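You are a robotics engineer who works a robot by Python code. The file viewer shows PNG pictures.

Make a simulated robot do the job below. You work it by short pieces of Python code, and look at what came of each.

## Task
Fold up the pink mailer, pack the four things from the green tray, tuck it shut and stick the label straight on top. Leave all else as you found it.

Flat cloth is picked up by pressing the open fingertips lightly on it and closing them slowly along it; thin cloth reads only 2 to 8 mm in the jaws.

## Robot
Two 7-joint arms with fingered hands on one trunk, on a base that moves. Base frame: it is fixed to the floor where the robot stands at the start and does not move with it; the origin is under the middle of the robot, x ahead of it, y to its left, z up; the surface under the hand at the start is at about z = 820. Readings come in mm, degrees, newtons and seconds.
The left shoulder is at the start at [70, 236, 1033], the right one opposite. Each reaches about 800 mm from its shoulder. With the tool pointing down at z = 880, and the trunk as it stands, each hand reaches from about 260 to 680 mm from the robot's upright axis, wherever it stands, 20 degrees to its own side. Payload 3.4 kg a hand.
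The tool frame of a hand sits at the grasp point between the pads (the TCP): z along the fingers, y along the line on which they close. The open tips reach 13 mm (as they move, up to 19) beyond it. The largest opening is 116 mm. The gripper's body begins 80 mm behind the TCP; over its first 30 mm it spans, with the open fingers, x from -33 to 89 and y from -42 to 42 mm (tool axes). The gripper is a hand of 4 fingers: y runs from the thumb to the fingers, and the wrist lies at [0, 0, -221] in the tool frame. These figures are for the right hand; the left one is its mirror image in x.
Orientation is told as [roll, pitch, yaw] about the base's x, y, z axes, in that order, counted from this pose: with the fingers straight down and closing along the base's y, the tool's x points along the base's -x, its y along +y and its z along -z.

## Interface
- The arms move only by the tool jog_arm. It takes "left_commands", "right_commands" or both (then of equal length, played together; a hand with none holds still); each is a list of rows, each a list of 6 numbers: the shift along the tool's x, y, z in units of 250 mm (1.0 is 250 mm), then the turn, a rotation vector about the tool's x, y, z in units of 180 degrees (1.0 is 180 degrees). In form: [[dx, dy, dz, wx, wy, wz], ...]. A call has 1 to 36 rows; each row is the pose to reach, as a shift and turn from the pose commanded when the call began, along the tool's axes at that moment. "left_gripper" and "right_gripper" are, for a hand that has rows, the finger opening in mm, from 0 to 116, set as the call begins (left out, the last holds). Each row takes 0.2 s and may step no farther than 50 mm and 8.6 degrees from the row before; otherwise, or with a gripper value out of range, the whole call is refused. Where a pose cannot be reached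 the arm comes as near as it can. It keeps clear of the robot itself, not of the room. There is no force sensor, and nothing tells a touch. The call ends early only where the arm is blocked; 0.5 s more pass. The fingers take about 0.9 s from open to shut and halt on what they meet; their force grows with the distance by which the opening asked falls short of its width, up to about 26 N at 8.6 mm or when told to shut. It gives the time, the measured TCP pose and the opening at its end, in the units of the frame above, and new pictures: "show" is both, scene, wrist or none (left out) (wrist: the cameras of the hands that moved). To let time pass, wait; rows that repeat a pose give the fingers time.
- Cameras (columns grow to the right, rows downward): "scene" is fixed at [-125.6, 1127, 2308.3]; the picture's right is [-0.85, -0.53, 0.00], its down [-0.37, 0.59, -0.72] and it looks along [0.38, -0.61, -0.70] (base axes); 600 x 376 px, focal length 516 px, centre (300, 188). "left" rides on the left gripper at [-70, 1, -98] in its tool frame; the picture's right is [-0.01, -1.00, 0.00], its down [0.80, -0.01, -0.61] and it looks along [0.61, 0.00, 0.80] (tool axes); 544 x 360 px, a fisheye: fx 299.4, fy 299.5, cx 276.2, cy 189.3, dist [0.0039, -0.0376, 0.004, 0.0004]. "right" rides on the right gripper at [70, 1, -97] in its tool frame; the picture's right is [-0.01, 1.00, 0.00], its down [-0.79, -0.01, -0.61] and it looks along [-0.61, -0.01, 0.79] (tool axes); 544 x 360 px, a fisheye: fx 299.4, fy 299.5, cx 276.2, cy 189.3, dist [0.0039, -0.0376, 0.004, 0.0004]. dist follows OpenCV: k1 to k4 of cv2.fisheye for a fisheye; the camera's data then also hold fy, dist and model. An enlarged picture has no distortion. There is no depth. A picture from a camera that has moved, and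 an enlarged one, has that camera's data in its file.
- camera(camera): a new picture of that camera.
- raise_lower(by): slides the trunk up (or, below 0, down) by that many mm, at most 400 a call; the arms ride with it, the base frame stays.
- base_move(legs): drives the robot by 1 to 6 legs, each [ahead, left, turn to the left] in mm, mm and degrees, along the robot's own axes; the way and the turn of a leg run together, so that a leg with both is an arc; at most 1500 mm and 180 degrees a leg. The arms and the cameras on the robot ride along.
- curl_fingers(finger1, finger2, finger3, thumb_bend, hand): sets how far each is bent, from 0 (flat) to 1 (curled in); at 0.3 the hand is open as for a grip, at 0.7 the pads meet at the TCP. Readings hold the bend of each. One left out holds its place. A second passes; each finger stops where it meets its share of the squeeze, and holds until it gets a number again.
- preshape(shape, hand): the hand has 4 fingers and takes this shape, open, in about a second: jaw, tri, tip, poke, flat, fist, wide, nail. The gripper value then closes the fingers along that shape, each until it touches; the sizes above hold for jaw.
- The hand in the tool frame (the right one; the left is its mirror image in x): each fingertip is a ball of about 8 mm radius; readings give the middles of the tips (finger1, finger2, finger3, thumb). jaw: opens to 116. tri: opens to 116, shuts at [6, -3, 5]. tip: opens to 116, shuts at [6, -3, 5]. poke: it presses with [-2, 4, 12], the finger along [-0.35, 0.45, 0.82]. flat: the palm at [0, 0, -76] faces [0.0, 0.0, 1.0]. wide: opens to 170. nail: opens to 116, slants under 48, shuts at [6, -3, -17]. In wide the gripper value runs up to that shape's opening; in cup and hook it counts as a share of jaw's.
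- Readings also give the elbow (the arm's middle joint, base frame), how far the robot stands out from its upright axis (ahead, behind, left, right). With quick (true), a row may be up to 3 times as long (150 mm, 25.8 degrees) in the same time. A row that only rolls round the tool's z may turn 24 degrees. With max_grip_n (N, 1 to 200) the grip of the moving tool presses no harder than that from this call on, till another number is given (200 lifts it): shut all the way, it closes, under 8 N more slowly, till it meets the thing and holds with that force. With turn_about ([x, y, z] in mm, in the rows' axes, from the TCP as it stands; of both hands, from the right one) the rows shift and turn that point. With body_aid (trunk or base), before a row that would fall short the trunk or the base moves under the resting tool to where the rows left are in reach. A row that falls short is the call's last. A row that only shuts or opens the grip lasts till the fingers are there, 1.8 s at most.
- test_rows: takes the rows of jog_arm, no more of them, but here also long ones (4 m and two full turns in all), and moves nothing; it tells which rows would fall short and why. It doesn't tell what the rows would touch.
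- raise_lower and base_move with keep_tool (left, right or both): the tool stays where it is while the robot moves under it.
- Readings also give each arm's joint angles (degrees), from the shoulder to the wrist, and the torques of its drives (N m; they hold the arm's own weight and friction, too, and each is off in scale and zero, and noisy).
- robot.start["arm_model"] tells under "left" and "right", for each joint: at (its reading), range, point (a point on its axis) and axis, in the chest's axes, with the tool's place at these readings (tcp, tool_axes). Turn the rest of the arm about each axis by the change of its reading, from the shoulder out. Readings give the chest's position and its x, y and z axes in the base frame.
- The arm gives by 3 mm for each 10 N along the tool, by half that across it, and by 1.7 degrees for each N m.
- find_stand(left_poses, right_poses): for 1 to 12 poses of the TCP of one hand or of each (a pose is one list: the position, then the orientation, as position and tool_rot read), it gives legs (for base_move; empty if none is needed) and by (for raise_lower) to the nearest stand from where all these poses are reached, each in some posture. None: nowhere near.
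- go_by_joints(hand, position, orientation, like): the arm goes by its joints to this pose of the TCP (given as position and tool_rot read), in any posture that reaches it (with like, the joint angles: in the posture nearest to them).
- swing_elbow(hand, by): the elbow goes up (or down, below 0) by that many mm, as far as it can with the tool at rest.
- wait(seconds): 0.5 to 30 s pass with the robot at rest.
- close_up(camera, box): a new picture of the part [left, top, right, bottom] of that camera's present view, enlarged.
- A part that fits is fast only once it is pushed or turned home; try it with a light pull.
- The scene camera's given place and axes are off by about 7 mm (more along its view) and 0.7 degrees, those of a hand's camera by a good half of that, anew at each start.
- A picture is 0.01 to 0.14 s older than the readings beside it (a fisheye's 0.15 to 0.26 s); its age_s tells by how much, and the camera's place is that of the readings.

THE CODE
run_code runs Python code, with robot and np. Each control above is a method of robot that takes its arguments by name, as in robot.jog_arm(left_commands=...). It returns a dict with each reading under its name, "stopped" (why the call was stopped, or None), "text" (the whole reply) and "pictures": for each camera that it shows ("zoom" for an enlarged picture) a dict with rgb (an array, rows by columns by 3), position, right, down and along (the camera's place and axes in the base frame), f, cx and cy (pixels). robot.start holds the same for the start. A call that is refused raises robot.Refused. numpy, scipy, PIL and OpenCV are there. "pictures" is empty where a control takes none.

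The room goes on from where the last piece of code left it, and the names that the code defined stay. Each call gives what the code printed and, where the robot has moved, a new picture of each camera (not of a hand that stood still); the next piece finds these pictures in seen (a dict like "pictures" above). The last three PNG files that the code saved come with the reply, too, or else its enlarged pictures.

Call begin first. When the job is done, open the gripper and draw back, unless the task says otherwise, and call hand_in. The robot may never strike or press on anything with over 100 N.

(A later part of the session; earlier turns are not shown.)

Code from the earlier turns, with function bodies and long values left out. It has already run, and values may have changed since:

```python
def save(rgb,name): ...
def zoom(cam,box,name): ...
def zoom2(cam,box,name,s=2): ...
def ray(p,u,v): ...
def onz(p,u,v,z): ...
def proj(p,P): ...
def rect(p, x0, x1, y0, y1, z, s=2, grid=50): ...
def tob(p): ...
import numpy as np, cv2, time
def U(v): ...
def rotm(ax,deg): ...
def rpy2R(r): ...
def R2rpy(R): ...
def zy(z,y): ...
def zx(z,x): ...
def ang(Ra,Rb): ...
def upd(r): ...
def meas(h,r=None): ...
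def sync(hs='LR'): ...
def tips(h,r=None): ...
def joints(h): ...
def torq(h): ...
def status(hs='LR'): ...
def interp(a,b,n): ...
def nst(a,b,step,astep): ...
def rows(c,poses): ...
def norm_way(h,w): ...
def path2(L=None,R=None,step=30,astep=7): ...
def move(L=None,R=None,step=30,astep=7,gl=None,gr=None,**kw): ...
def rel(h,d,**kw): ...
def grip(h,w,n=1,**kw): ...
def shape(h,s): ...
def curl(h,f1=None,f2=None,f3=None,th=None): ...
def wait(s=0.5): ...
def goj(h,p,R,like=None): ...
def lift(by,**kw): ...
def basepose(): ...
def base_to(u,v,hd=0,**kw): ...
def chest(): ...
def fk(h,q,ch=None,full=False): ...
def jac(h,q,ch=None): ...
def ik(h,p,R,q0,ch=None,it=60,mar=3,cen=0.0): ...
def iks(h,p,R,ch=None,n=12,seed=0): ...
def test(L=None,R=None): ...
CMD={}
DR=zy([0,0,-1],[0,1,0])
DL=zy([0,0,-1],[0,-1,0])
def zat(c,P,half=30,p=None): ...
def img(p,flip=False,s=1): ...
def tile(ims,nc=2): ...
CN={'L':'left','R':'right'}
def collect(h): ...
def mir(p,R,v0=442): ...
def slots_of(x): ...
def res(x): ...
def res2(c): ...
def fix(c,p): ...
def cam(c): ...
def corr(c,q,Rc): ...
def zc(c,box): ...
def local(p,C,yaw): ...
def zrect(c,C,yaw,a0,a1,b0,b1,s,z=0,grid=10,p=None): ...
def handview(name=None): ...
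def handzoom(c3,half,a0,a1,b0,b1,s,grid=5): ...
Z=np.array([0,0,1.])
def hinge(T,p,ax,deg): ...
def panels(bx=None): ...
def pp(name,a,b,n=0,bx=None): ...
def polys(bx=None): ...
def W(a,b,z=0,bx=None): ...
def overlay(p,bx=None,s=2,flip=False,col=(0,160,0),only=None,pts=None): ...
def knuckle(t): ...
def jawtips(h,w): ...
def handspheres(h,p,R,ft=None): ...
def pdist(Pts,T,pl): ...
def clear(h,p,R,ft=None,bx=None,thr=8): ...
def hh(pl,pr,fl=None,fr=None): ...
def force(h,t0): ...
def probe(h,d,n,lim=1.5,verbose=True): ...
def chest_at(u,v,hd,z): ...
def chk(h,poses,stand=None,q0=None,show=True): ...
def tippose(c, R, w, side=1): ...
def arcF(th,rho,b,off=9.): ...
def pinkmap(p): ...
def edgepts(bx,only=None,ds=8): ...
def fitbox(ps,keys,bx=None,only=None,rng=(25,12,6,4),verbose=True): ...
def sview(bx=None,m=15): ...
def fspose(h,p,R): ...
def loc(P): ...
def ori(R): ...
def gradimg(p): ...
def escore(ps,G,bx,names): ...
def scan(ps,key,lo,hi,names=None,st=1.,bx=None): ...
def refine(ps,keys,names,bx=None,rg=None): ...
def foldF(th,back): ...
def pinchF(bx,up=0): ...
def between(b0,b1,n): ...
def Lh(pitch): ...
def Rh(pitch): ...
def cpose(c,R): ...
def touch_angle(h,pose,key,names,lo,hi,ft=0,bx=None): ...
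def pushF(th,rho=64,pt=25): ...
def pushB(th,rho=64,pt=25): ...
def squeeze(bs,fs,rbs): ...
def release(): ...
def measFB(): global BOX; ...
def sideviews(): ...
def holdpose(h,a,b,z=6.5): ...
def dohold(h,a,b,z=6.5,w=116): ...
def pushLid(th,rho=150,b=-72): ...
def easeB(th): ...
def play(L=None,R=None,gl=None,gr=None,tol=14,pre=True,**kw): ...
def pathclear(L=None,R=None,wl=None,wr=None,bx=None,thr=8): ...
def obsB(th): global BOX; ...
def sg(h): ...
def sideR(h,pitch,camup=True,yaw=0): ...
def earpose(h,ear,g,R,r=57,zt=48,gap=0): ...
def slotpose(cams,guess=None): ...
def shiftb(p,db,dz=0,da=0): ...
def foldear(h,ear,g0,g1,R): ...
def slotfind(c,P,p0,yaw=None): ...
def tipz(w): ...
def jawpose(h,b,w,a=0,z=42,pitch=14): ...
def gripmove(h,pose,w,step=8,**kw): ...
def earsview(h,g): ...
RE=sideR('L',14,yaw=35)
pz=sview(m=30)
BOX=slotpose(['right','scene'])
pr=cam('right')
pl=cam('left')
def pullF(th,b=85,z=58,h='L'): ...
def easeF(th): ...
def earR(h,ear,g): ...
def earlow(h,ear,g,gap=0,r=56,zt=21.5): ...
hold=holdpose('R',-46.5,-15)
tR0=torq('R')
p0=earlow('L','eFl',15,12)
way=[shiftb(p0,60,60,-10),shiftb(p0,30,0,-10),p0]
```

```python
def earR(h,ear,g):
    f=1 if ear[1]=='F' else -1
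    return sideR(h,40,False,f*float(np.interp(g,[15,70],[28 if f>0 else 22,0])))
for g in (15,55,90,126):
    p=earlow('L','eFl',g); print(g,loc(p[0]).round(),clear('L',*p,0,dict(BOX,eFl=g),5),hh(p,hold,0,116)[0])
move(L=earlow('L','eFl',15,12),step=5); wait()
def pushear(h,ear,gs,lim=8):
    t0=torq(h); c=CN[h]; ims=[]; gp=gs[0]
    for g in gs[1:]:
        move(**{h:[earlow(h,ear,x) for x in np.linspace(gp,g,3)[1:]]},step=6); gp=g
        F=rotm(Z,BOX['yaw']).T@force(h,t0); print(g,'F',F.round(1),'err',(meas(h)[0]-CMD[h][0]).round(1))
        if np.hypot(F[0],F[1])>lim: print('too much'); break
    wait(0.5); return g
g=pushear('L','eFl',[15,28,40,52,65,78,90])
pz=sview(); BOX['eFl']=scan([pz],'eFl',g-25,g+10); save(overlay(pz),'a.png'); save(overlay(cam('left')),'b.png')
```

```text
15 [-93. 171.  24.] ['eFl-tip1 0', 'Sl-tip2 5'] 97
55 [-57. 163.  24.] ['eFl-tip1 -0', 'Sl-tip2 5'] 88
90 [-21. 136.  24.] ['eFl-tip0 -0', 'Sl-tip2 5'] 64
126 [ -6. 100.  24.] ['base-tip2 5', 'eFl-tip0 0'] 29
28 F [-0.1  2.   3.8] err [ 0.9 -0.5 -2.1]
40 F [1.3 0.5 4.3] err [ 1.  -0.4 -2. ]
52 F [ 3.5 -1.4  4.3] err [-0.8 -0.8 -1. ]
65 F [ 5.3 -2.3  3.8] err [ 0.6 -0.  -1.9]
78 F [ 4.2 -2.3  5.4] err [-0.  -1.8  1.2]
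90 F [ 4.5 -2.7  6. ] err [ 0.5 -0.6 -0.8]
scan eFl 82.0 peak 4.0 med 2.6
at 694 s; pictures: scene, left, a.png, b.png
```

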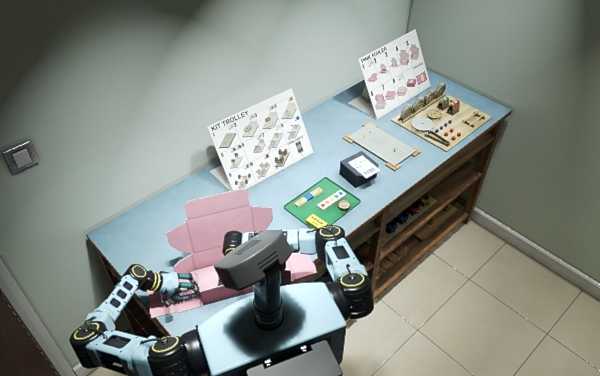

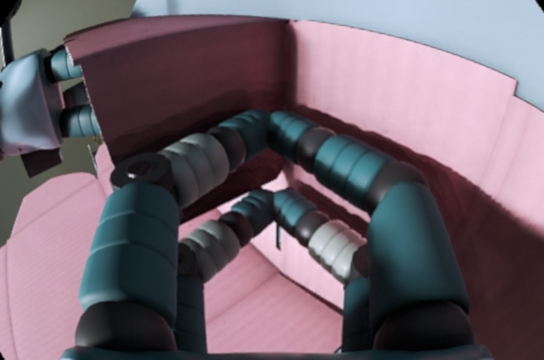

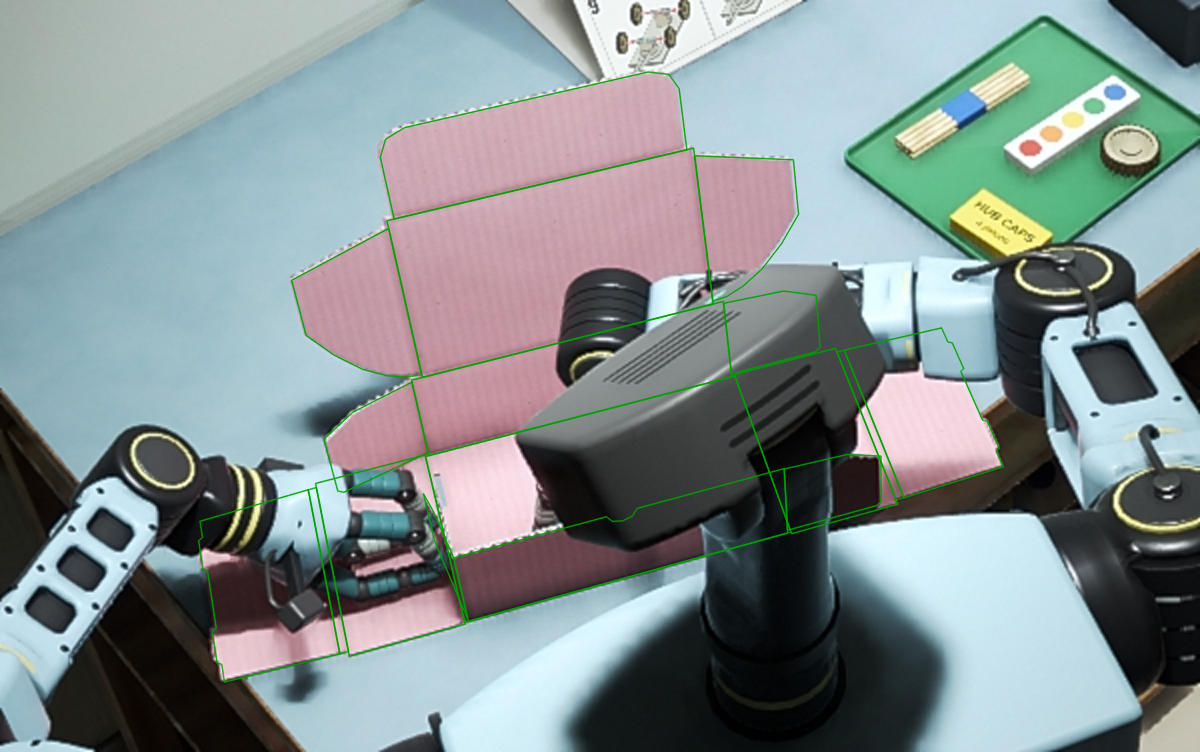

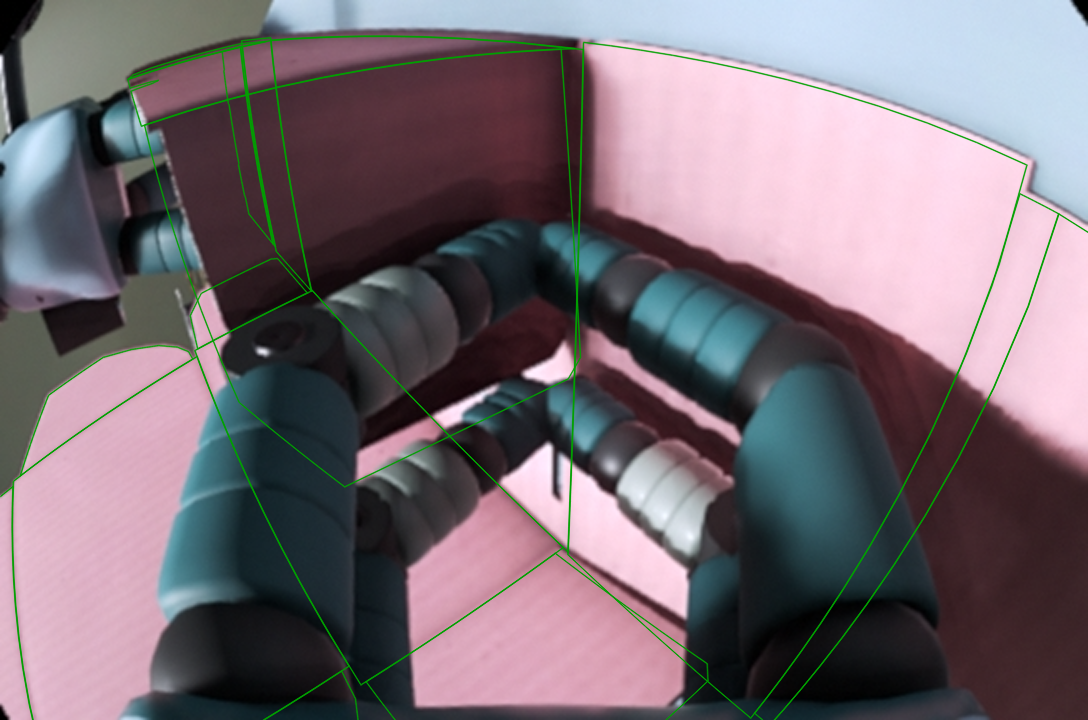

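```python
g=pushear('L','eFl',[90,101,112,122])
def earback(h,ear,g):
    move(**{h:[earlow(h,ear,x) for x in np.arange(g-8,70,-8)]},step=9)
    move(**{h:shiftb(CMD[h],45*sg(h),30)},step=15); wait(0.5)
def topview(h,a=-10):
    s=sg(h); p=(W(a,185*s,125),sideR(h,65,True)); pathclear(**{h:[shiftb(CMD[h],20*s,50),p]})
    move(**{h:[shiftb(CMD[h],20*s,50),p]},step=25); wait(0.5)
def earmeas(h,ears):
    c=CN[h]; p=cam(c); z=zat(c,W(0,118*sg(h),50),100,p)
    for e in ears: BOX[e]=scan([z],e,60,120)
    save(overlay(z),'a.png')
earback('L','eFl',g); topview('L'); earmeas('L',['eFl'])
```

```text
101 F [-0.3  0.3  0.6] err [ 1.7  0.2 -1.1]
112 F [-0.2 -0.3  0.4] err [-0.7 -0.4 -2.1]
122 F [ 1.5 -2.8 -1.4] err [ 0.   1.4 -1.6]
pathclear n 23 {} hands (111, 'cam', 'wrist', 22)
scan eFl 79.0 peak 3.3 med 0.6
at 706 s; pictures: scene, left, a.png
```

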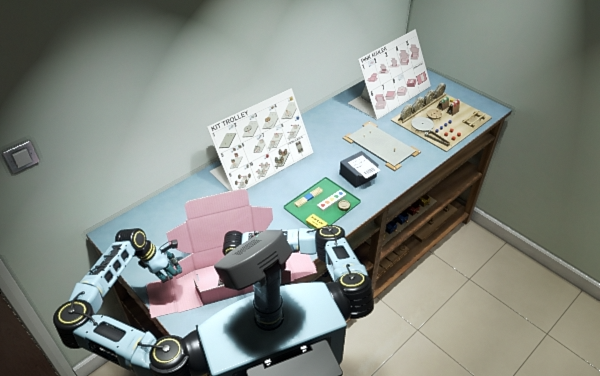

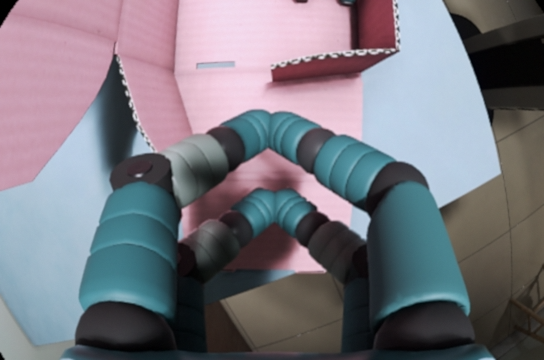

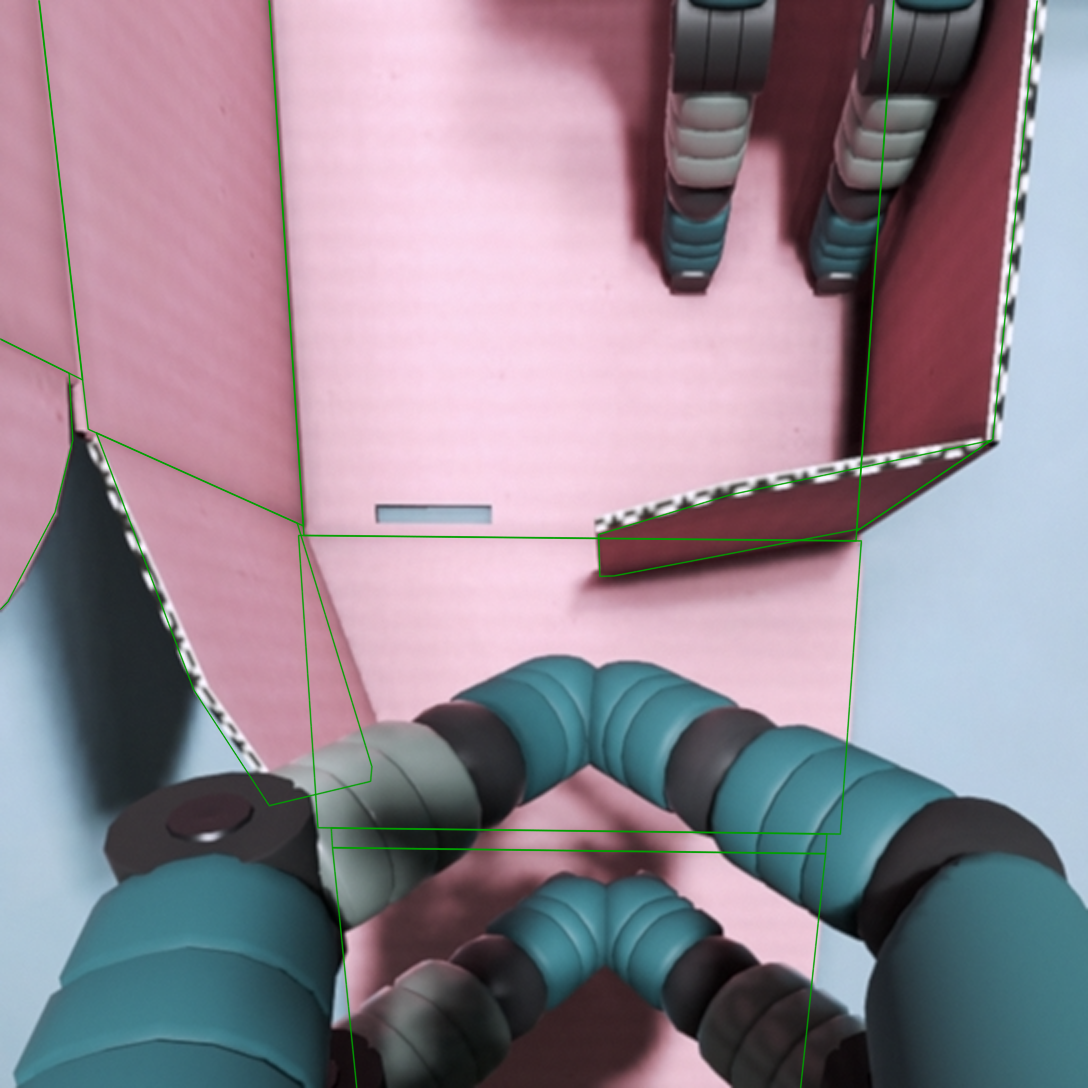

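```python
def toear(h,ear,g):
    p=earlow(h,ear,g,14); way=[shiftb(p,45*sg(h),45),shiftb(p,12*sg(h)),p]; pathclear(**{h:way}); move(**{h:way},step=20)
print(clear('R',*meas('R'),None,dict(BOX,eFl=134),15))
toear('L','eFl',78); g=pushear('L','eFl',[78,95,110,122,133]); earback('L','eFl',g); topview('L'); earmeas('L',['eFl'])
```

```text
['base-tip1 -2', 'F-prox0 0', 'eFl-tip1 7', 'table-tip1 0']
pathclear n 24 {'L:Sl-dist': (8.0, 22), 'L:Ml-dist': (7.0, 23), 'L:Il-dist': (7.0, 22)} hands (90, 'tip0', 'tip0', 23)
95 F [ 1.8 -2.   0.2] err [-0.2 -0.1 -1.4]
110 F [ 3.6 -4.6 -0.3] err [-0.  -0.4 -1.1]
122 F [ 3.6 -5.9 -1.4] err [ 0.6 -0.3 -1.4]
133 F [ 3.9 -7.4 -2.7] err [ 1.  -1.9 -2.7]
too much
pathclear n 23 {} hands (111, 'cam', 'wrist', 22)
scan eFl 91.0 peak 3.6 med 0.7
at 725 s; pictures: scene, a.png
```

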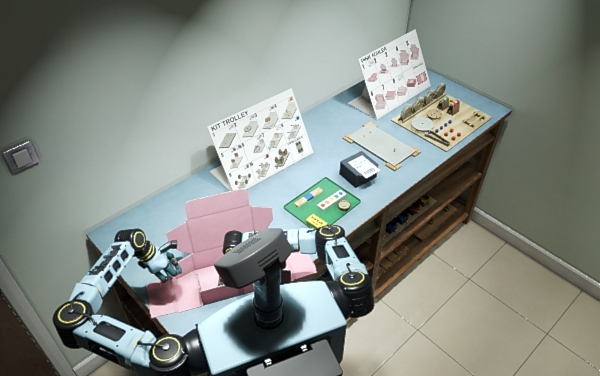

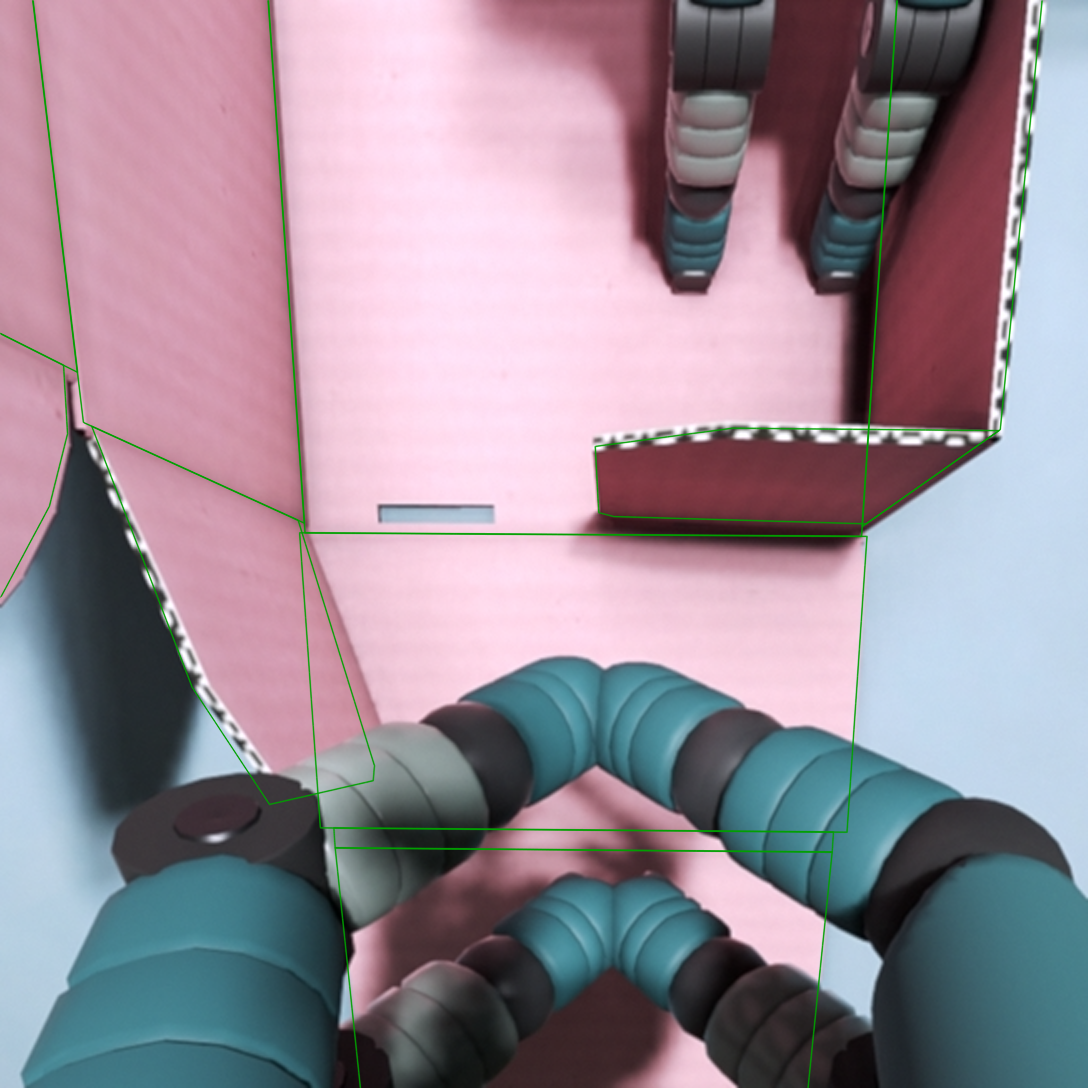

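```python
BOX['eFl']=91
move(R=(W(-40,-15,20),None),step=5); move(R=(W(-40,-15,135),None),L=shiftb(CMD['L'],110,60),step=20); 
move(L=([560,900,1020],DL),step=30); BOX=slotpose(['right'])
tb=dict(BOX,u=500,v=522,yaw=6)
move(R=pinchF(BOX,80),step=25,gr=40); move(R=pinchF(BOX),step=15); wait()
grip('R',0,6,max_grip_n=12); wait(1); status('R')
move(R=[pinchF(b,2) for b in between(BOX,tb,10)],step=6,astep=2); wait(); status('R')
grip('R',40,4,max_grip_n=200); rel('R',[0,0,80],step=20)
tb.update(yaw=3,u=503,v=520)
move(R=(W(-10,-15,140,tb),rotm(Z,3)@DR),step=25,gr=116)
r=upd(robot.base_move(legs=[[-30,0,0]])); sync(); base_to(20,590,0); base_to(70,590,0); print(basepose())
BOX=fitbox([sview(tb),cam('right')],['u','v','yaw'],tb,only=['Sl','Sr','Il','Ir'])
move(R=(W(0,-15,140),ori(DR)),step=25); wait(); BOX=slotpose(['right','scene'])
pz=sview(); pr=cam('right'); pl=cam('left')
BOX['B']=scan([pz,pl,pr],'B',75,100,['B','lid','eBr'],0.5); BOX['F']=scan([pz,pr,pl],'F',80,100,['F','eFr'],0.5); BOX['eBl']=scan([pz,pl],'eBl',-10,60)
save(overlay(pz),'a.png'); save(overlay(pr,flip=True),'b.png')
```

```text
slots 3 [525.13 484.09 -24.49] max res 0.6
R p [454.6 514.9 878.8] err [-0.  -1.3 -2. ] aerr 0.2 z [-0. -0. -1.] y [ 0.91 -0.41  0.  ] w 0.3 q [ 66.  18. -80.  93.  67. -94.  77.]
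R p [423.2 514.1 882.6] err [ 0.2  0.2 -0.2] aerr 0.4 z [-0. -0. -1.] y [ 1.   0.1 -0. ] w 0.3 q [ 67.  22. -82. 102.  69. -93.  52.]
(np.float64(67.02171513617996), np.float64(598.51035889131), np.float64(-0.10000000000000142))
fit {'u': 499.77, 'v': 521.04, 'yaw': 4.64} n 29 med 0.51 inl 0.97
slots 3 [498.78 522.2    4.76] max res 0.4
scan B 83.0 peak 34.3 med 28.1
scan F 92.0 peak 13.6 med 5.8
scan eBl 19.0 peak 6.0 med 1.8
at 761 s; pictures: scene, right, left, a.png, b.png
```

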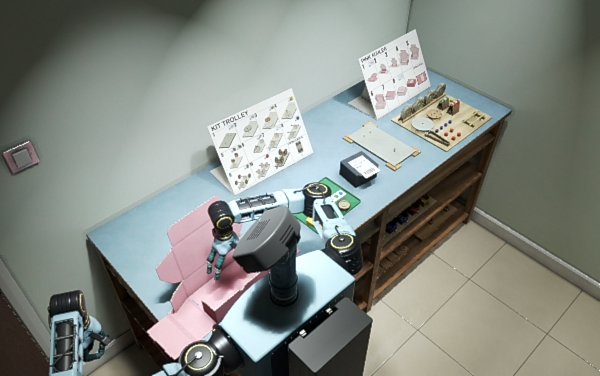

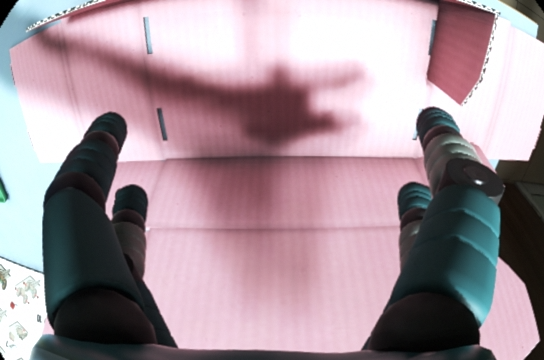

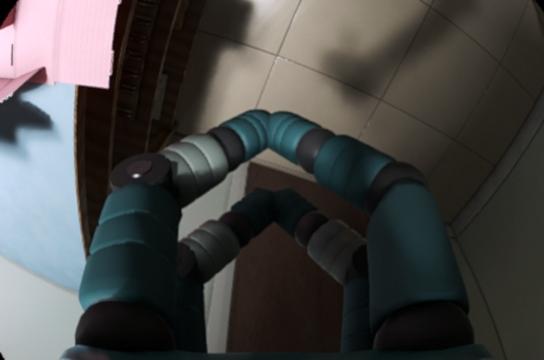

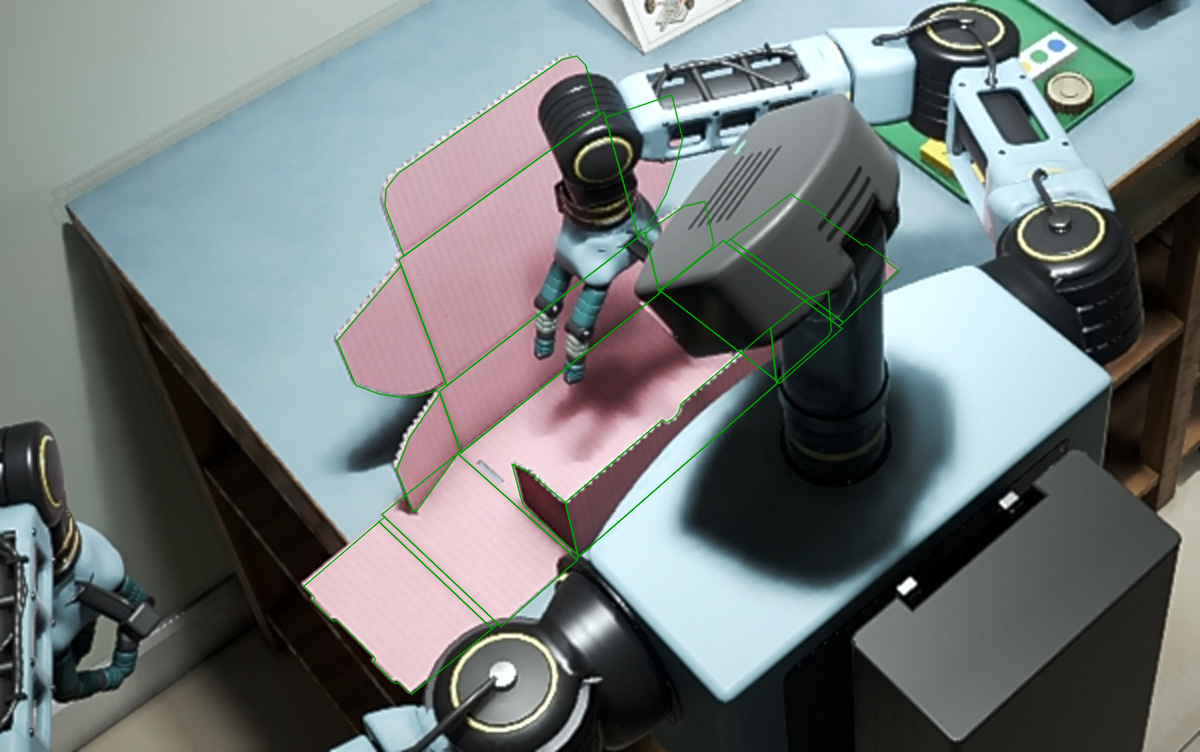

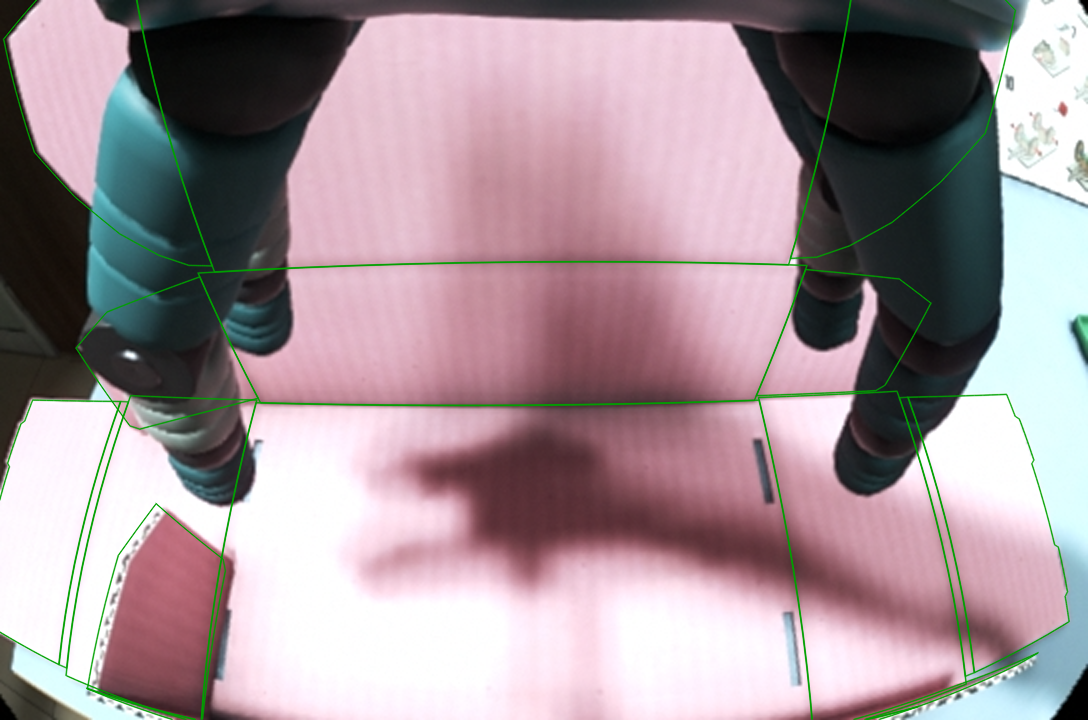

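```python
BOX['F']=90.5
hold=holdpose('R',44,-18)
for g in (15,35,55,75,90,105,133):
    p=earlow('L','eBl',g); print(g,loc(p[0]).round(),clear('L',*p,0,dict(BOX,eBl=g),5),hh(p,hold,0,116)[0])
tR0=dohold('R',44,-18,5.5)
p0=earlow('L','eBl',19,14)
way=[(W(60,330,130),sideR('L',50,False,-10)),shiftb(p0,70,25,15),p0]; pathclear(L=way,wl=0); chk('L',way)
move(L=way,step=25); wait(); status(); save(overlay(cam('left')),'a.png')
```

```text
15 [ 96. 173.  24.] ['eBl-dist0 -0', 'Sl-tip3 5'] 106
35 [ 77. 171.  24.] ['eBl-tip0 -0', 'Sl-tip3 5'] 101
55 [ 59. 164.  24.] ['eBl-tip0 -0', 'Sl-tip3 5'] 93
75 [ 44. 150.  24.] ['eBl-tip0 -0', 'Sl-tip2 5'] 81
90 [ 23. 136.  24.] ['eFl-tip0 4', 'eBl-tip1 -0', 'Sl-tip2 5'] 68
105 [  6. 121.  24.] ['eFl-dist0 -9', 'eBl-tip1 -0', 'Sl-tip2 5'] 52
133 [11. 94. 24.] ['base-tip2 5', 'eFl-dist3 -7', 'eBl-tip1 0'] 25
hold clear ['base-tip0 1', 'B-tip1 6', 'table-tip0 2']
hold force [  3.2   2.1 -17.8]
pathclear n 26 {'L:table-tip': (7.0, 25)} hands (114, 'tip1', 'tip1', 25)
L [531. 856. 950.] e 0 0 q [ 58.  68. -64.  90. 118. -78. -81.] mar 37 d 450 wrist/chest [477. 403. -79.] elb [ 250. 1073. 1144.]
L [598. 779. 869.] e 0 0 q [  55.   32.  -53.   46.  107.  -91. -103.] mar 24 d 554 wrist/chest [ 576.  348. -187.] elb [ 346.  954. 1074.]
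L [589. 708. 844.] e 0 0 q [ 50.  26. -51.  51. 102. -84. -97.] mar 31 d 545 wrist/chest [ 567.  277. -212.] elb [ 343.  931. 1050.]
L p [588.7 709.9 845. ] err [-0.1  2.   0.9] aerr 0.1 z [-0.2  -0.74 -0.64] y [-0.17 -0.62  0.77] w 0.0 q [  65.   32.  -86.   53.  132.  -72. -102.]
R p [543.6 509.9 833.4] err [-0.5  2.   7.9] aerr 0.4 z [ 0.01  0.   -1.  ] y [-0.08  1.    0.  ] w 115.5 q [ 67.  27. -85.  88.  69. -83. -34.]
at 771 s; pictures: scene, right, left, a.png
```

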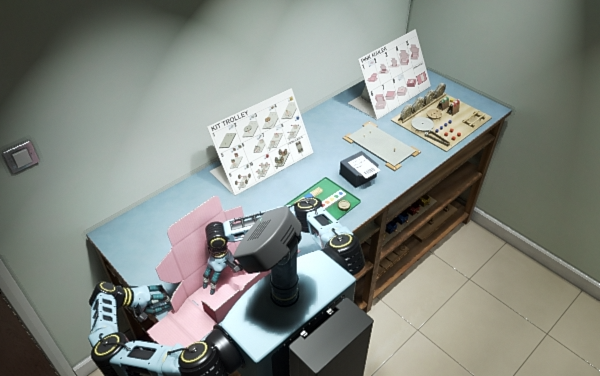

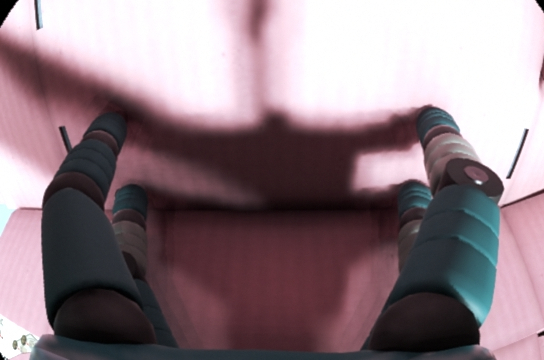

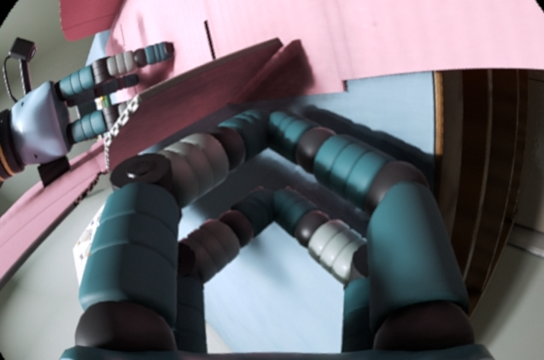

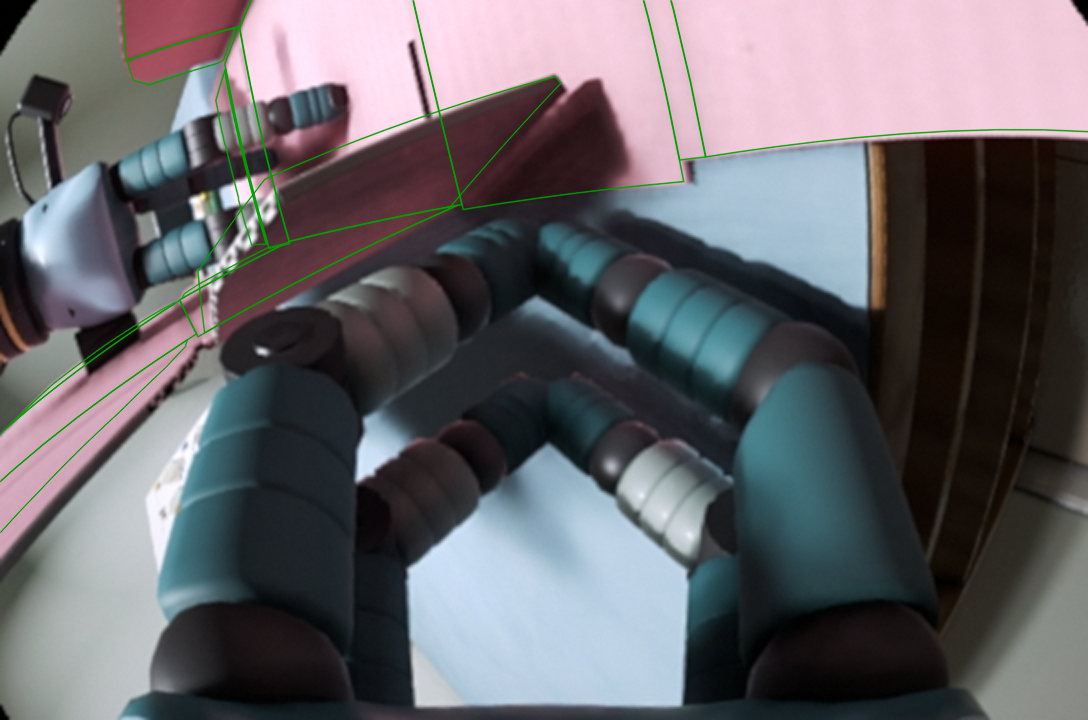

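```python
g=pushear('L','eBl',[19,32,45,58,70,82,94,106,118,126,133],11); earback('L','eBl',g); topview('L',0); BOX=slotpose(['right']); earmeas('L',['eFl','eBl'])
pz=sview(); BOX['B']=scan([pz,cam('left')],'B',70,100,['B','lid','eBr','eBl'],0.5); save(overlay(pz),'b.png')
```

```text
32 F [-1.  -0.1 -0.8] err [ 0.5  2.7 -0.2]
45 F [-1.1 -0.4 -1.2] err [ 1.6  1.5 -0.4]
58 F [-2.6  0.5  0.6] err [0.9 2.1 0.9]
70 F [-0.8 -3.4 -3.9] err [ 0.1  2.8 -0.6]
82 F [-0.8 -3.5 -3.2] err [ 1.7  2.7 -0.6]
94 F [-2.5 -1.3 -1.7] err [ 0.8  2.4 -2.5]
106 F [-0.9 -6.2 -4.6] err [ 1.   2.  -0.4]
118 F [ 0.5 -7.3 -6.6] err [-0.3  1.9 -1.6]
126 F [ 0.8 -7.6 -4.4] err [-0.6  1.5 -2.2]
133 F [ 1.1 -8.8 -6.9] err [-0.1  2.3 -1.3]
pathclear n 23 {'L:eBl-tip': (-2.0, 0)} hands (115, 'cam', 'wrist', 22)
no slots
scan eFl 60.0 peak 1.1 med 0.3
scan eBl 60.0 peak 2.1 med 0.5
scan B 85.5 peak 20.9 med 18.0
at 793 s; pictures: scene, left, a.png, b.png
```

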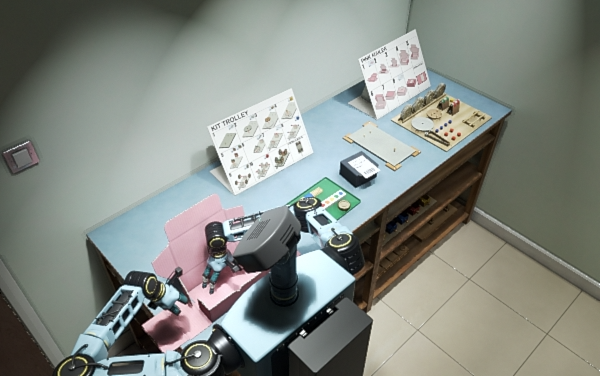

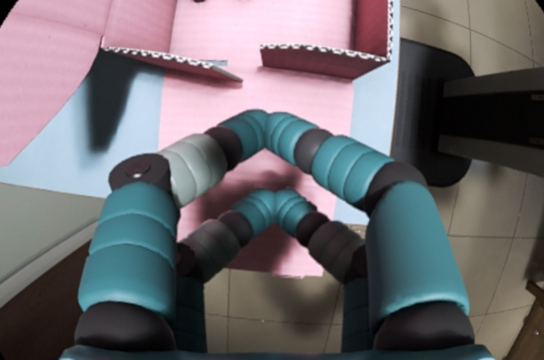

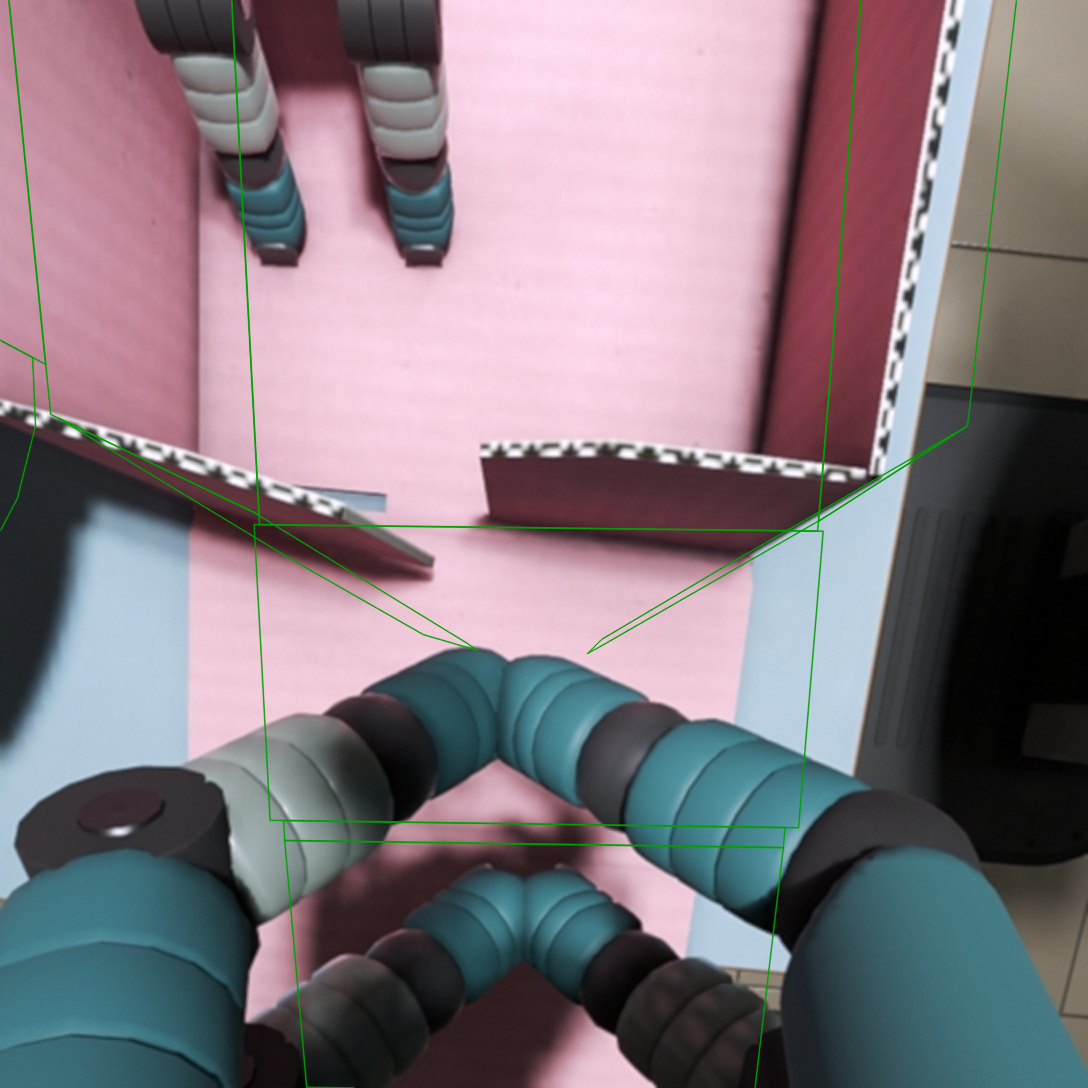

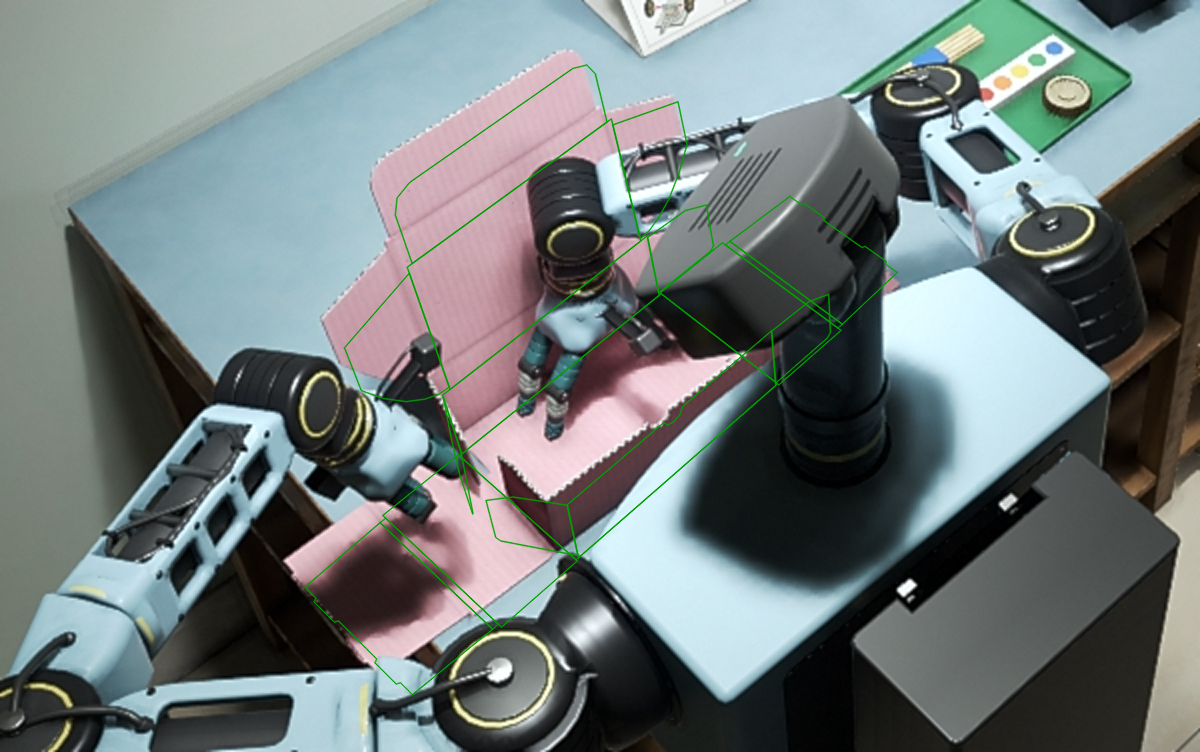

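```python
move(R=(W(40,-18,20),None),step=5); move(R=(W(10,-18,140),None),step=20); wait()
BOX.update(yaw=0.5,u=506,v=521,eFl=95,eBl=76,B=80)
BOX=fitbox([sview()],['u','v','yaw'],only=['Sl','Sr','Il','Ir'],rng=(12,6,4)); BOX=slotpose(['right','scene','left'])
pz=sview(); pr=cam('right'); pl=cam('left'); z=zat('left',W(0,118,50),130,pl)
BOX['lid']=-2.5; BOX['B']=scan([pz,pr],'B',68,92,['dl','dr','tuck','lid'],0.5); BOX['eBl']=scan([z,pr,pz],'eBl',60,100); BOX['eFl']=scan([z,pr,pz],'eFl',80,110)
BOX=refine([z,pr,pz],['B','eBl','F','eFl'],['eBl','eFl','F','B','eBr'],rg={'B':4,'F':4,'eBl':4,'eFl':4}); BOX['lid']=scan([pz,pr],'lid',-10,8,['dl','dr','tuck'],0.5)
save(overlay(pz),'a.png'); save(overlay(z),'b.png'); save(overlay(pr,flip=True),'c.png')
```

```text
fit {'u': 506.5, 'v': 525.34, 'yaw': 0.61} n 28 med 0.08 inl 0.86
slots 2 [504.15 524.18   0.63] max res 0.0
scan B 80.5 peak 28.6 med 19.0
scan eBl 78.0 peak 8.4 med 4.6
scan eFl 91.0 peak 11.0 med 4.0
refine {'B': 75.5, 'eBl': 77.75, 'F': 91.0, 'eFl': 90.75}
scan lid 5.5 peak 17.5 med 9.2
at 798 s; pictures: scene, right, a.png, b.png, c.png
```

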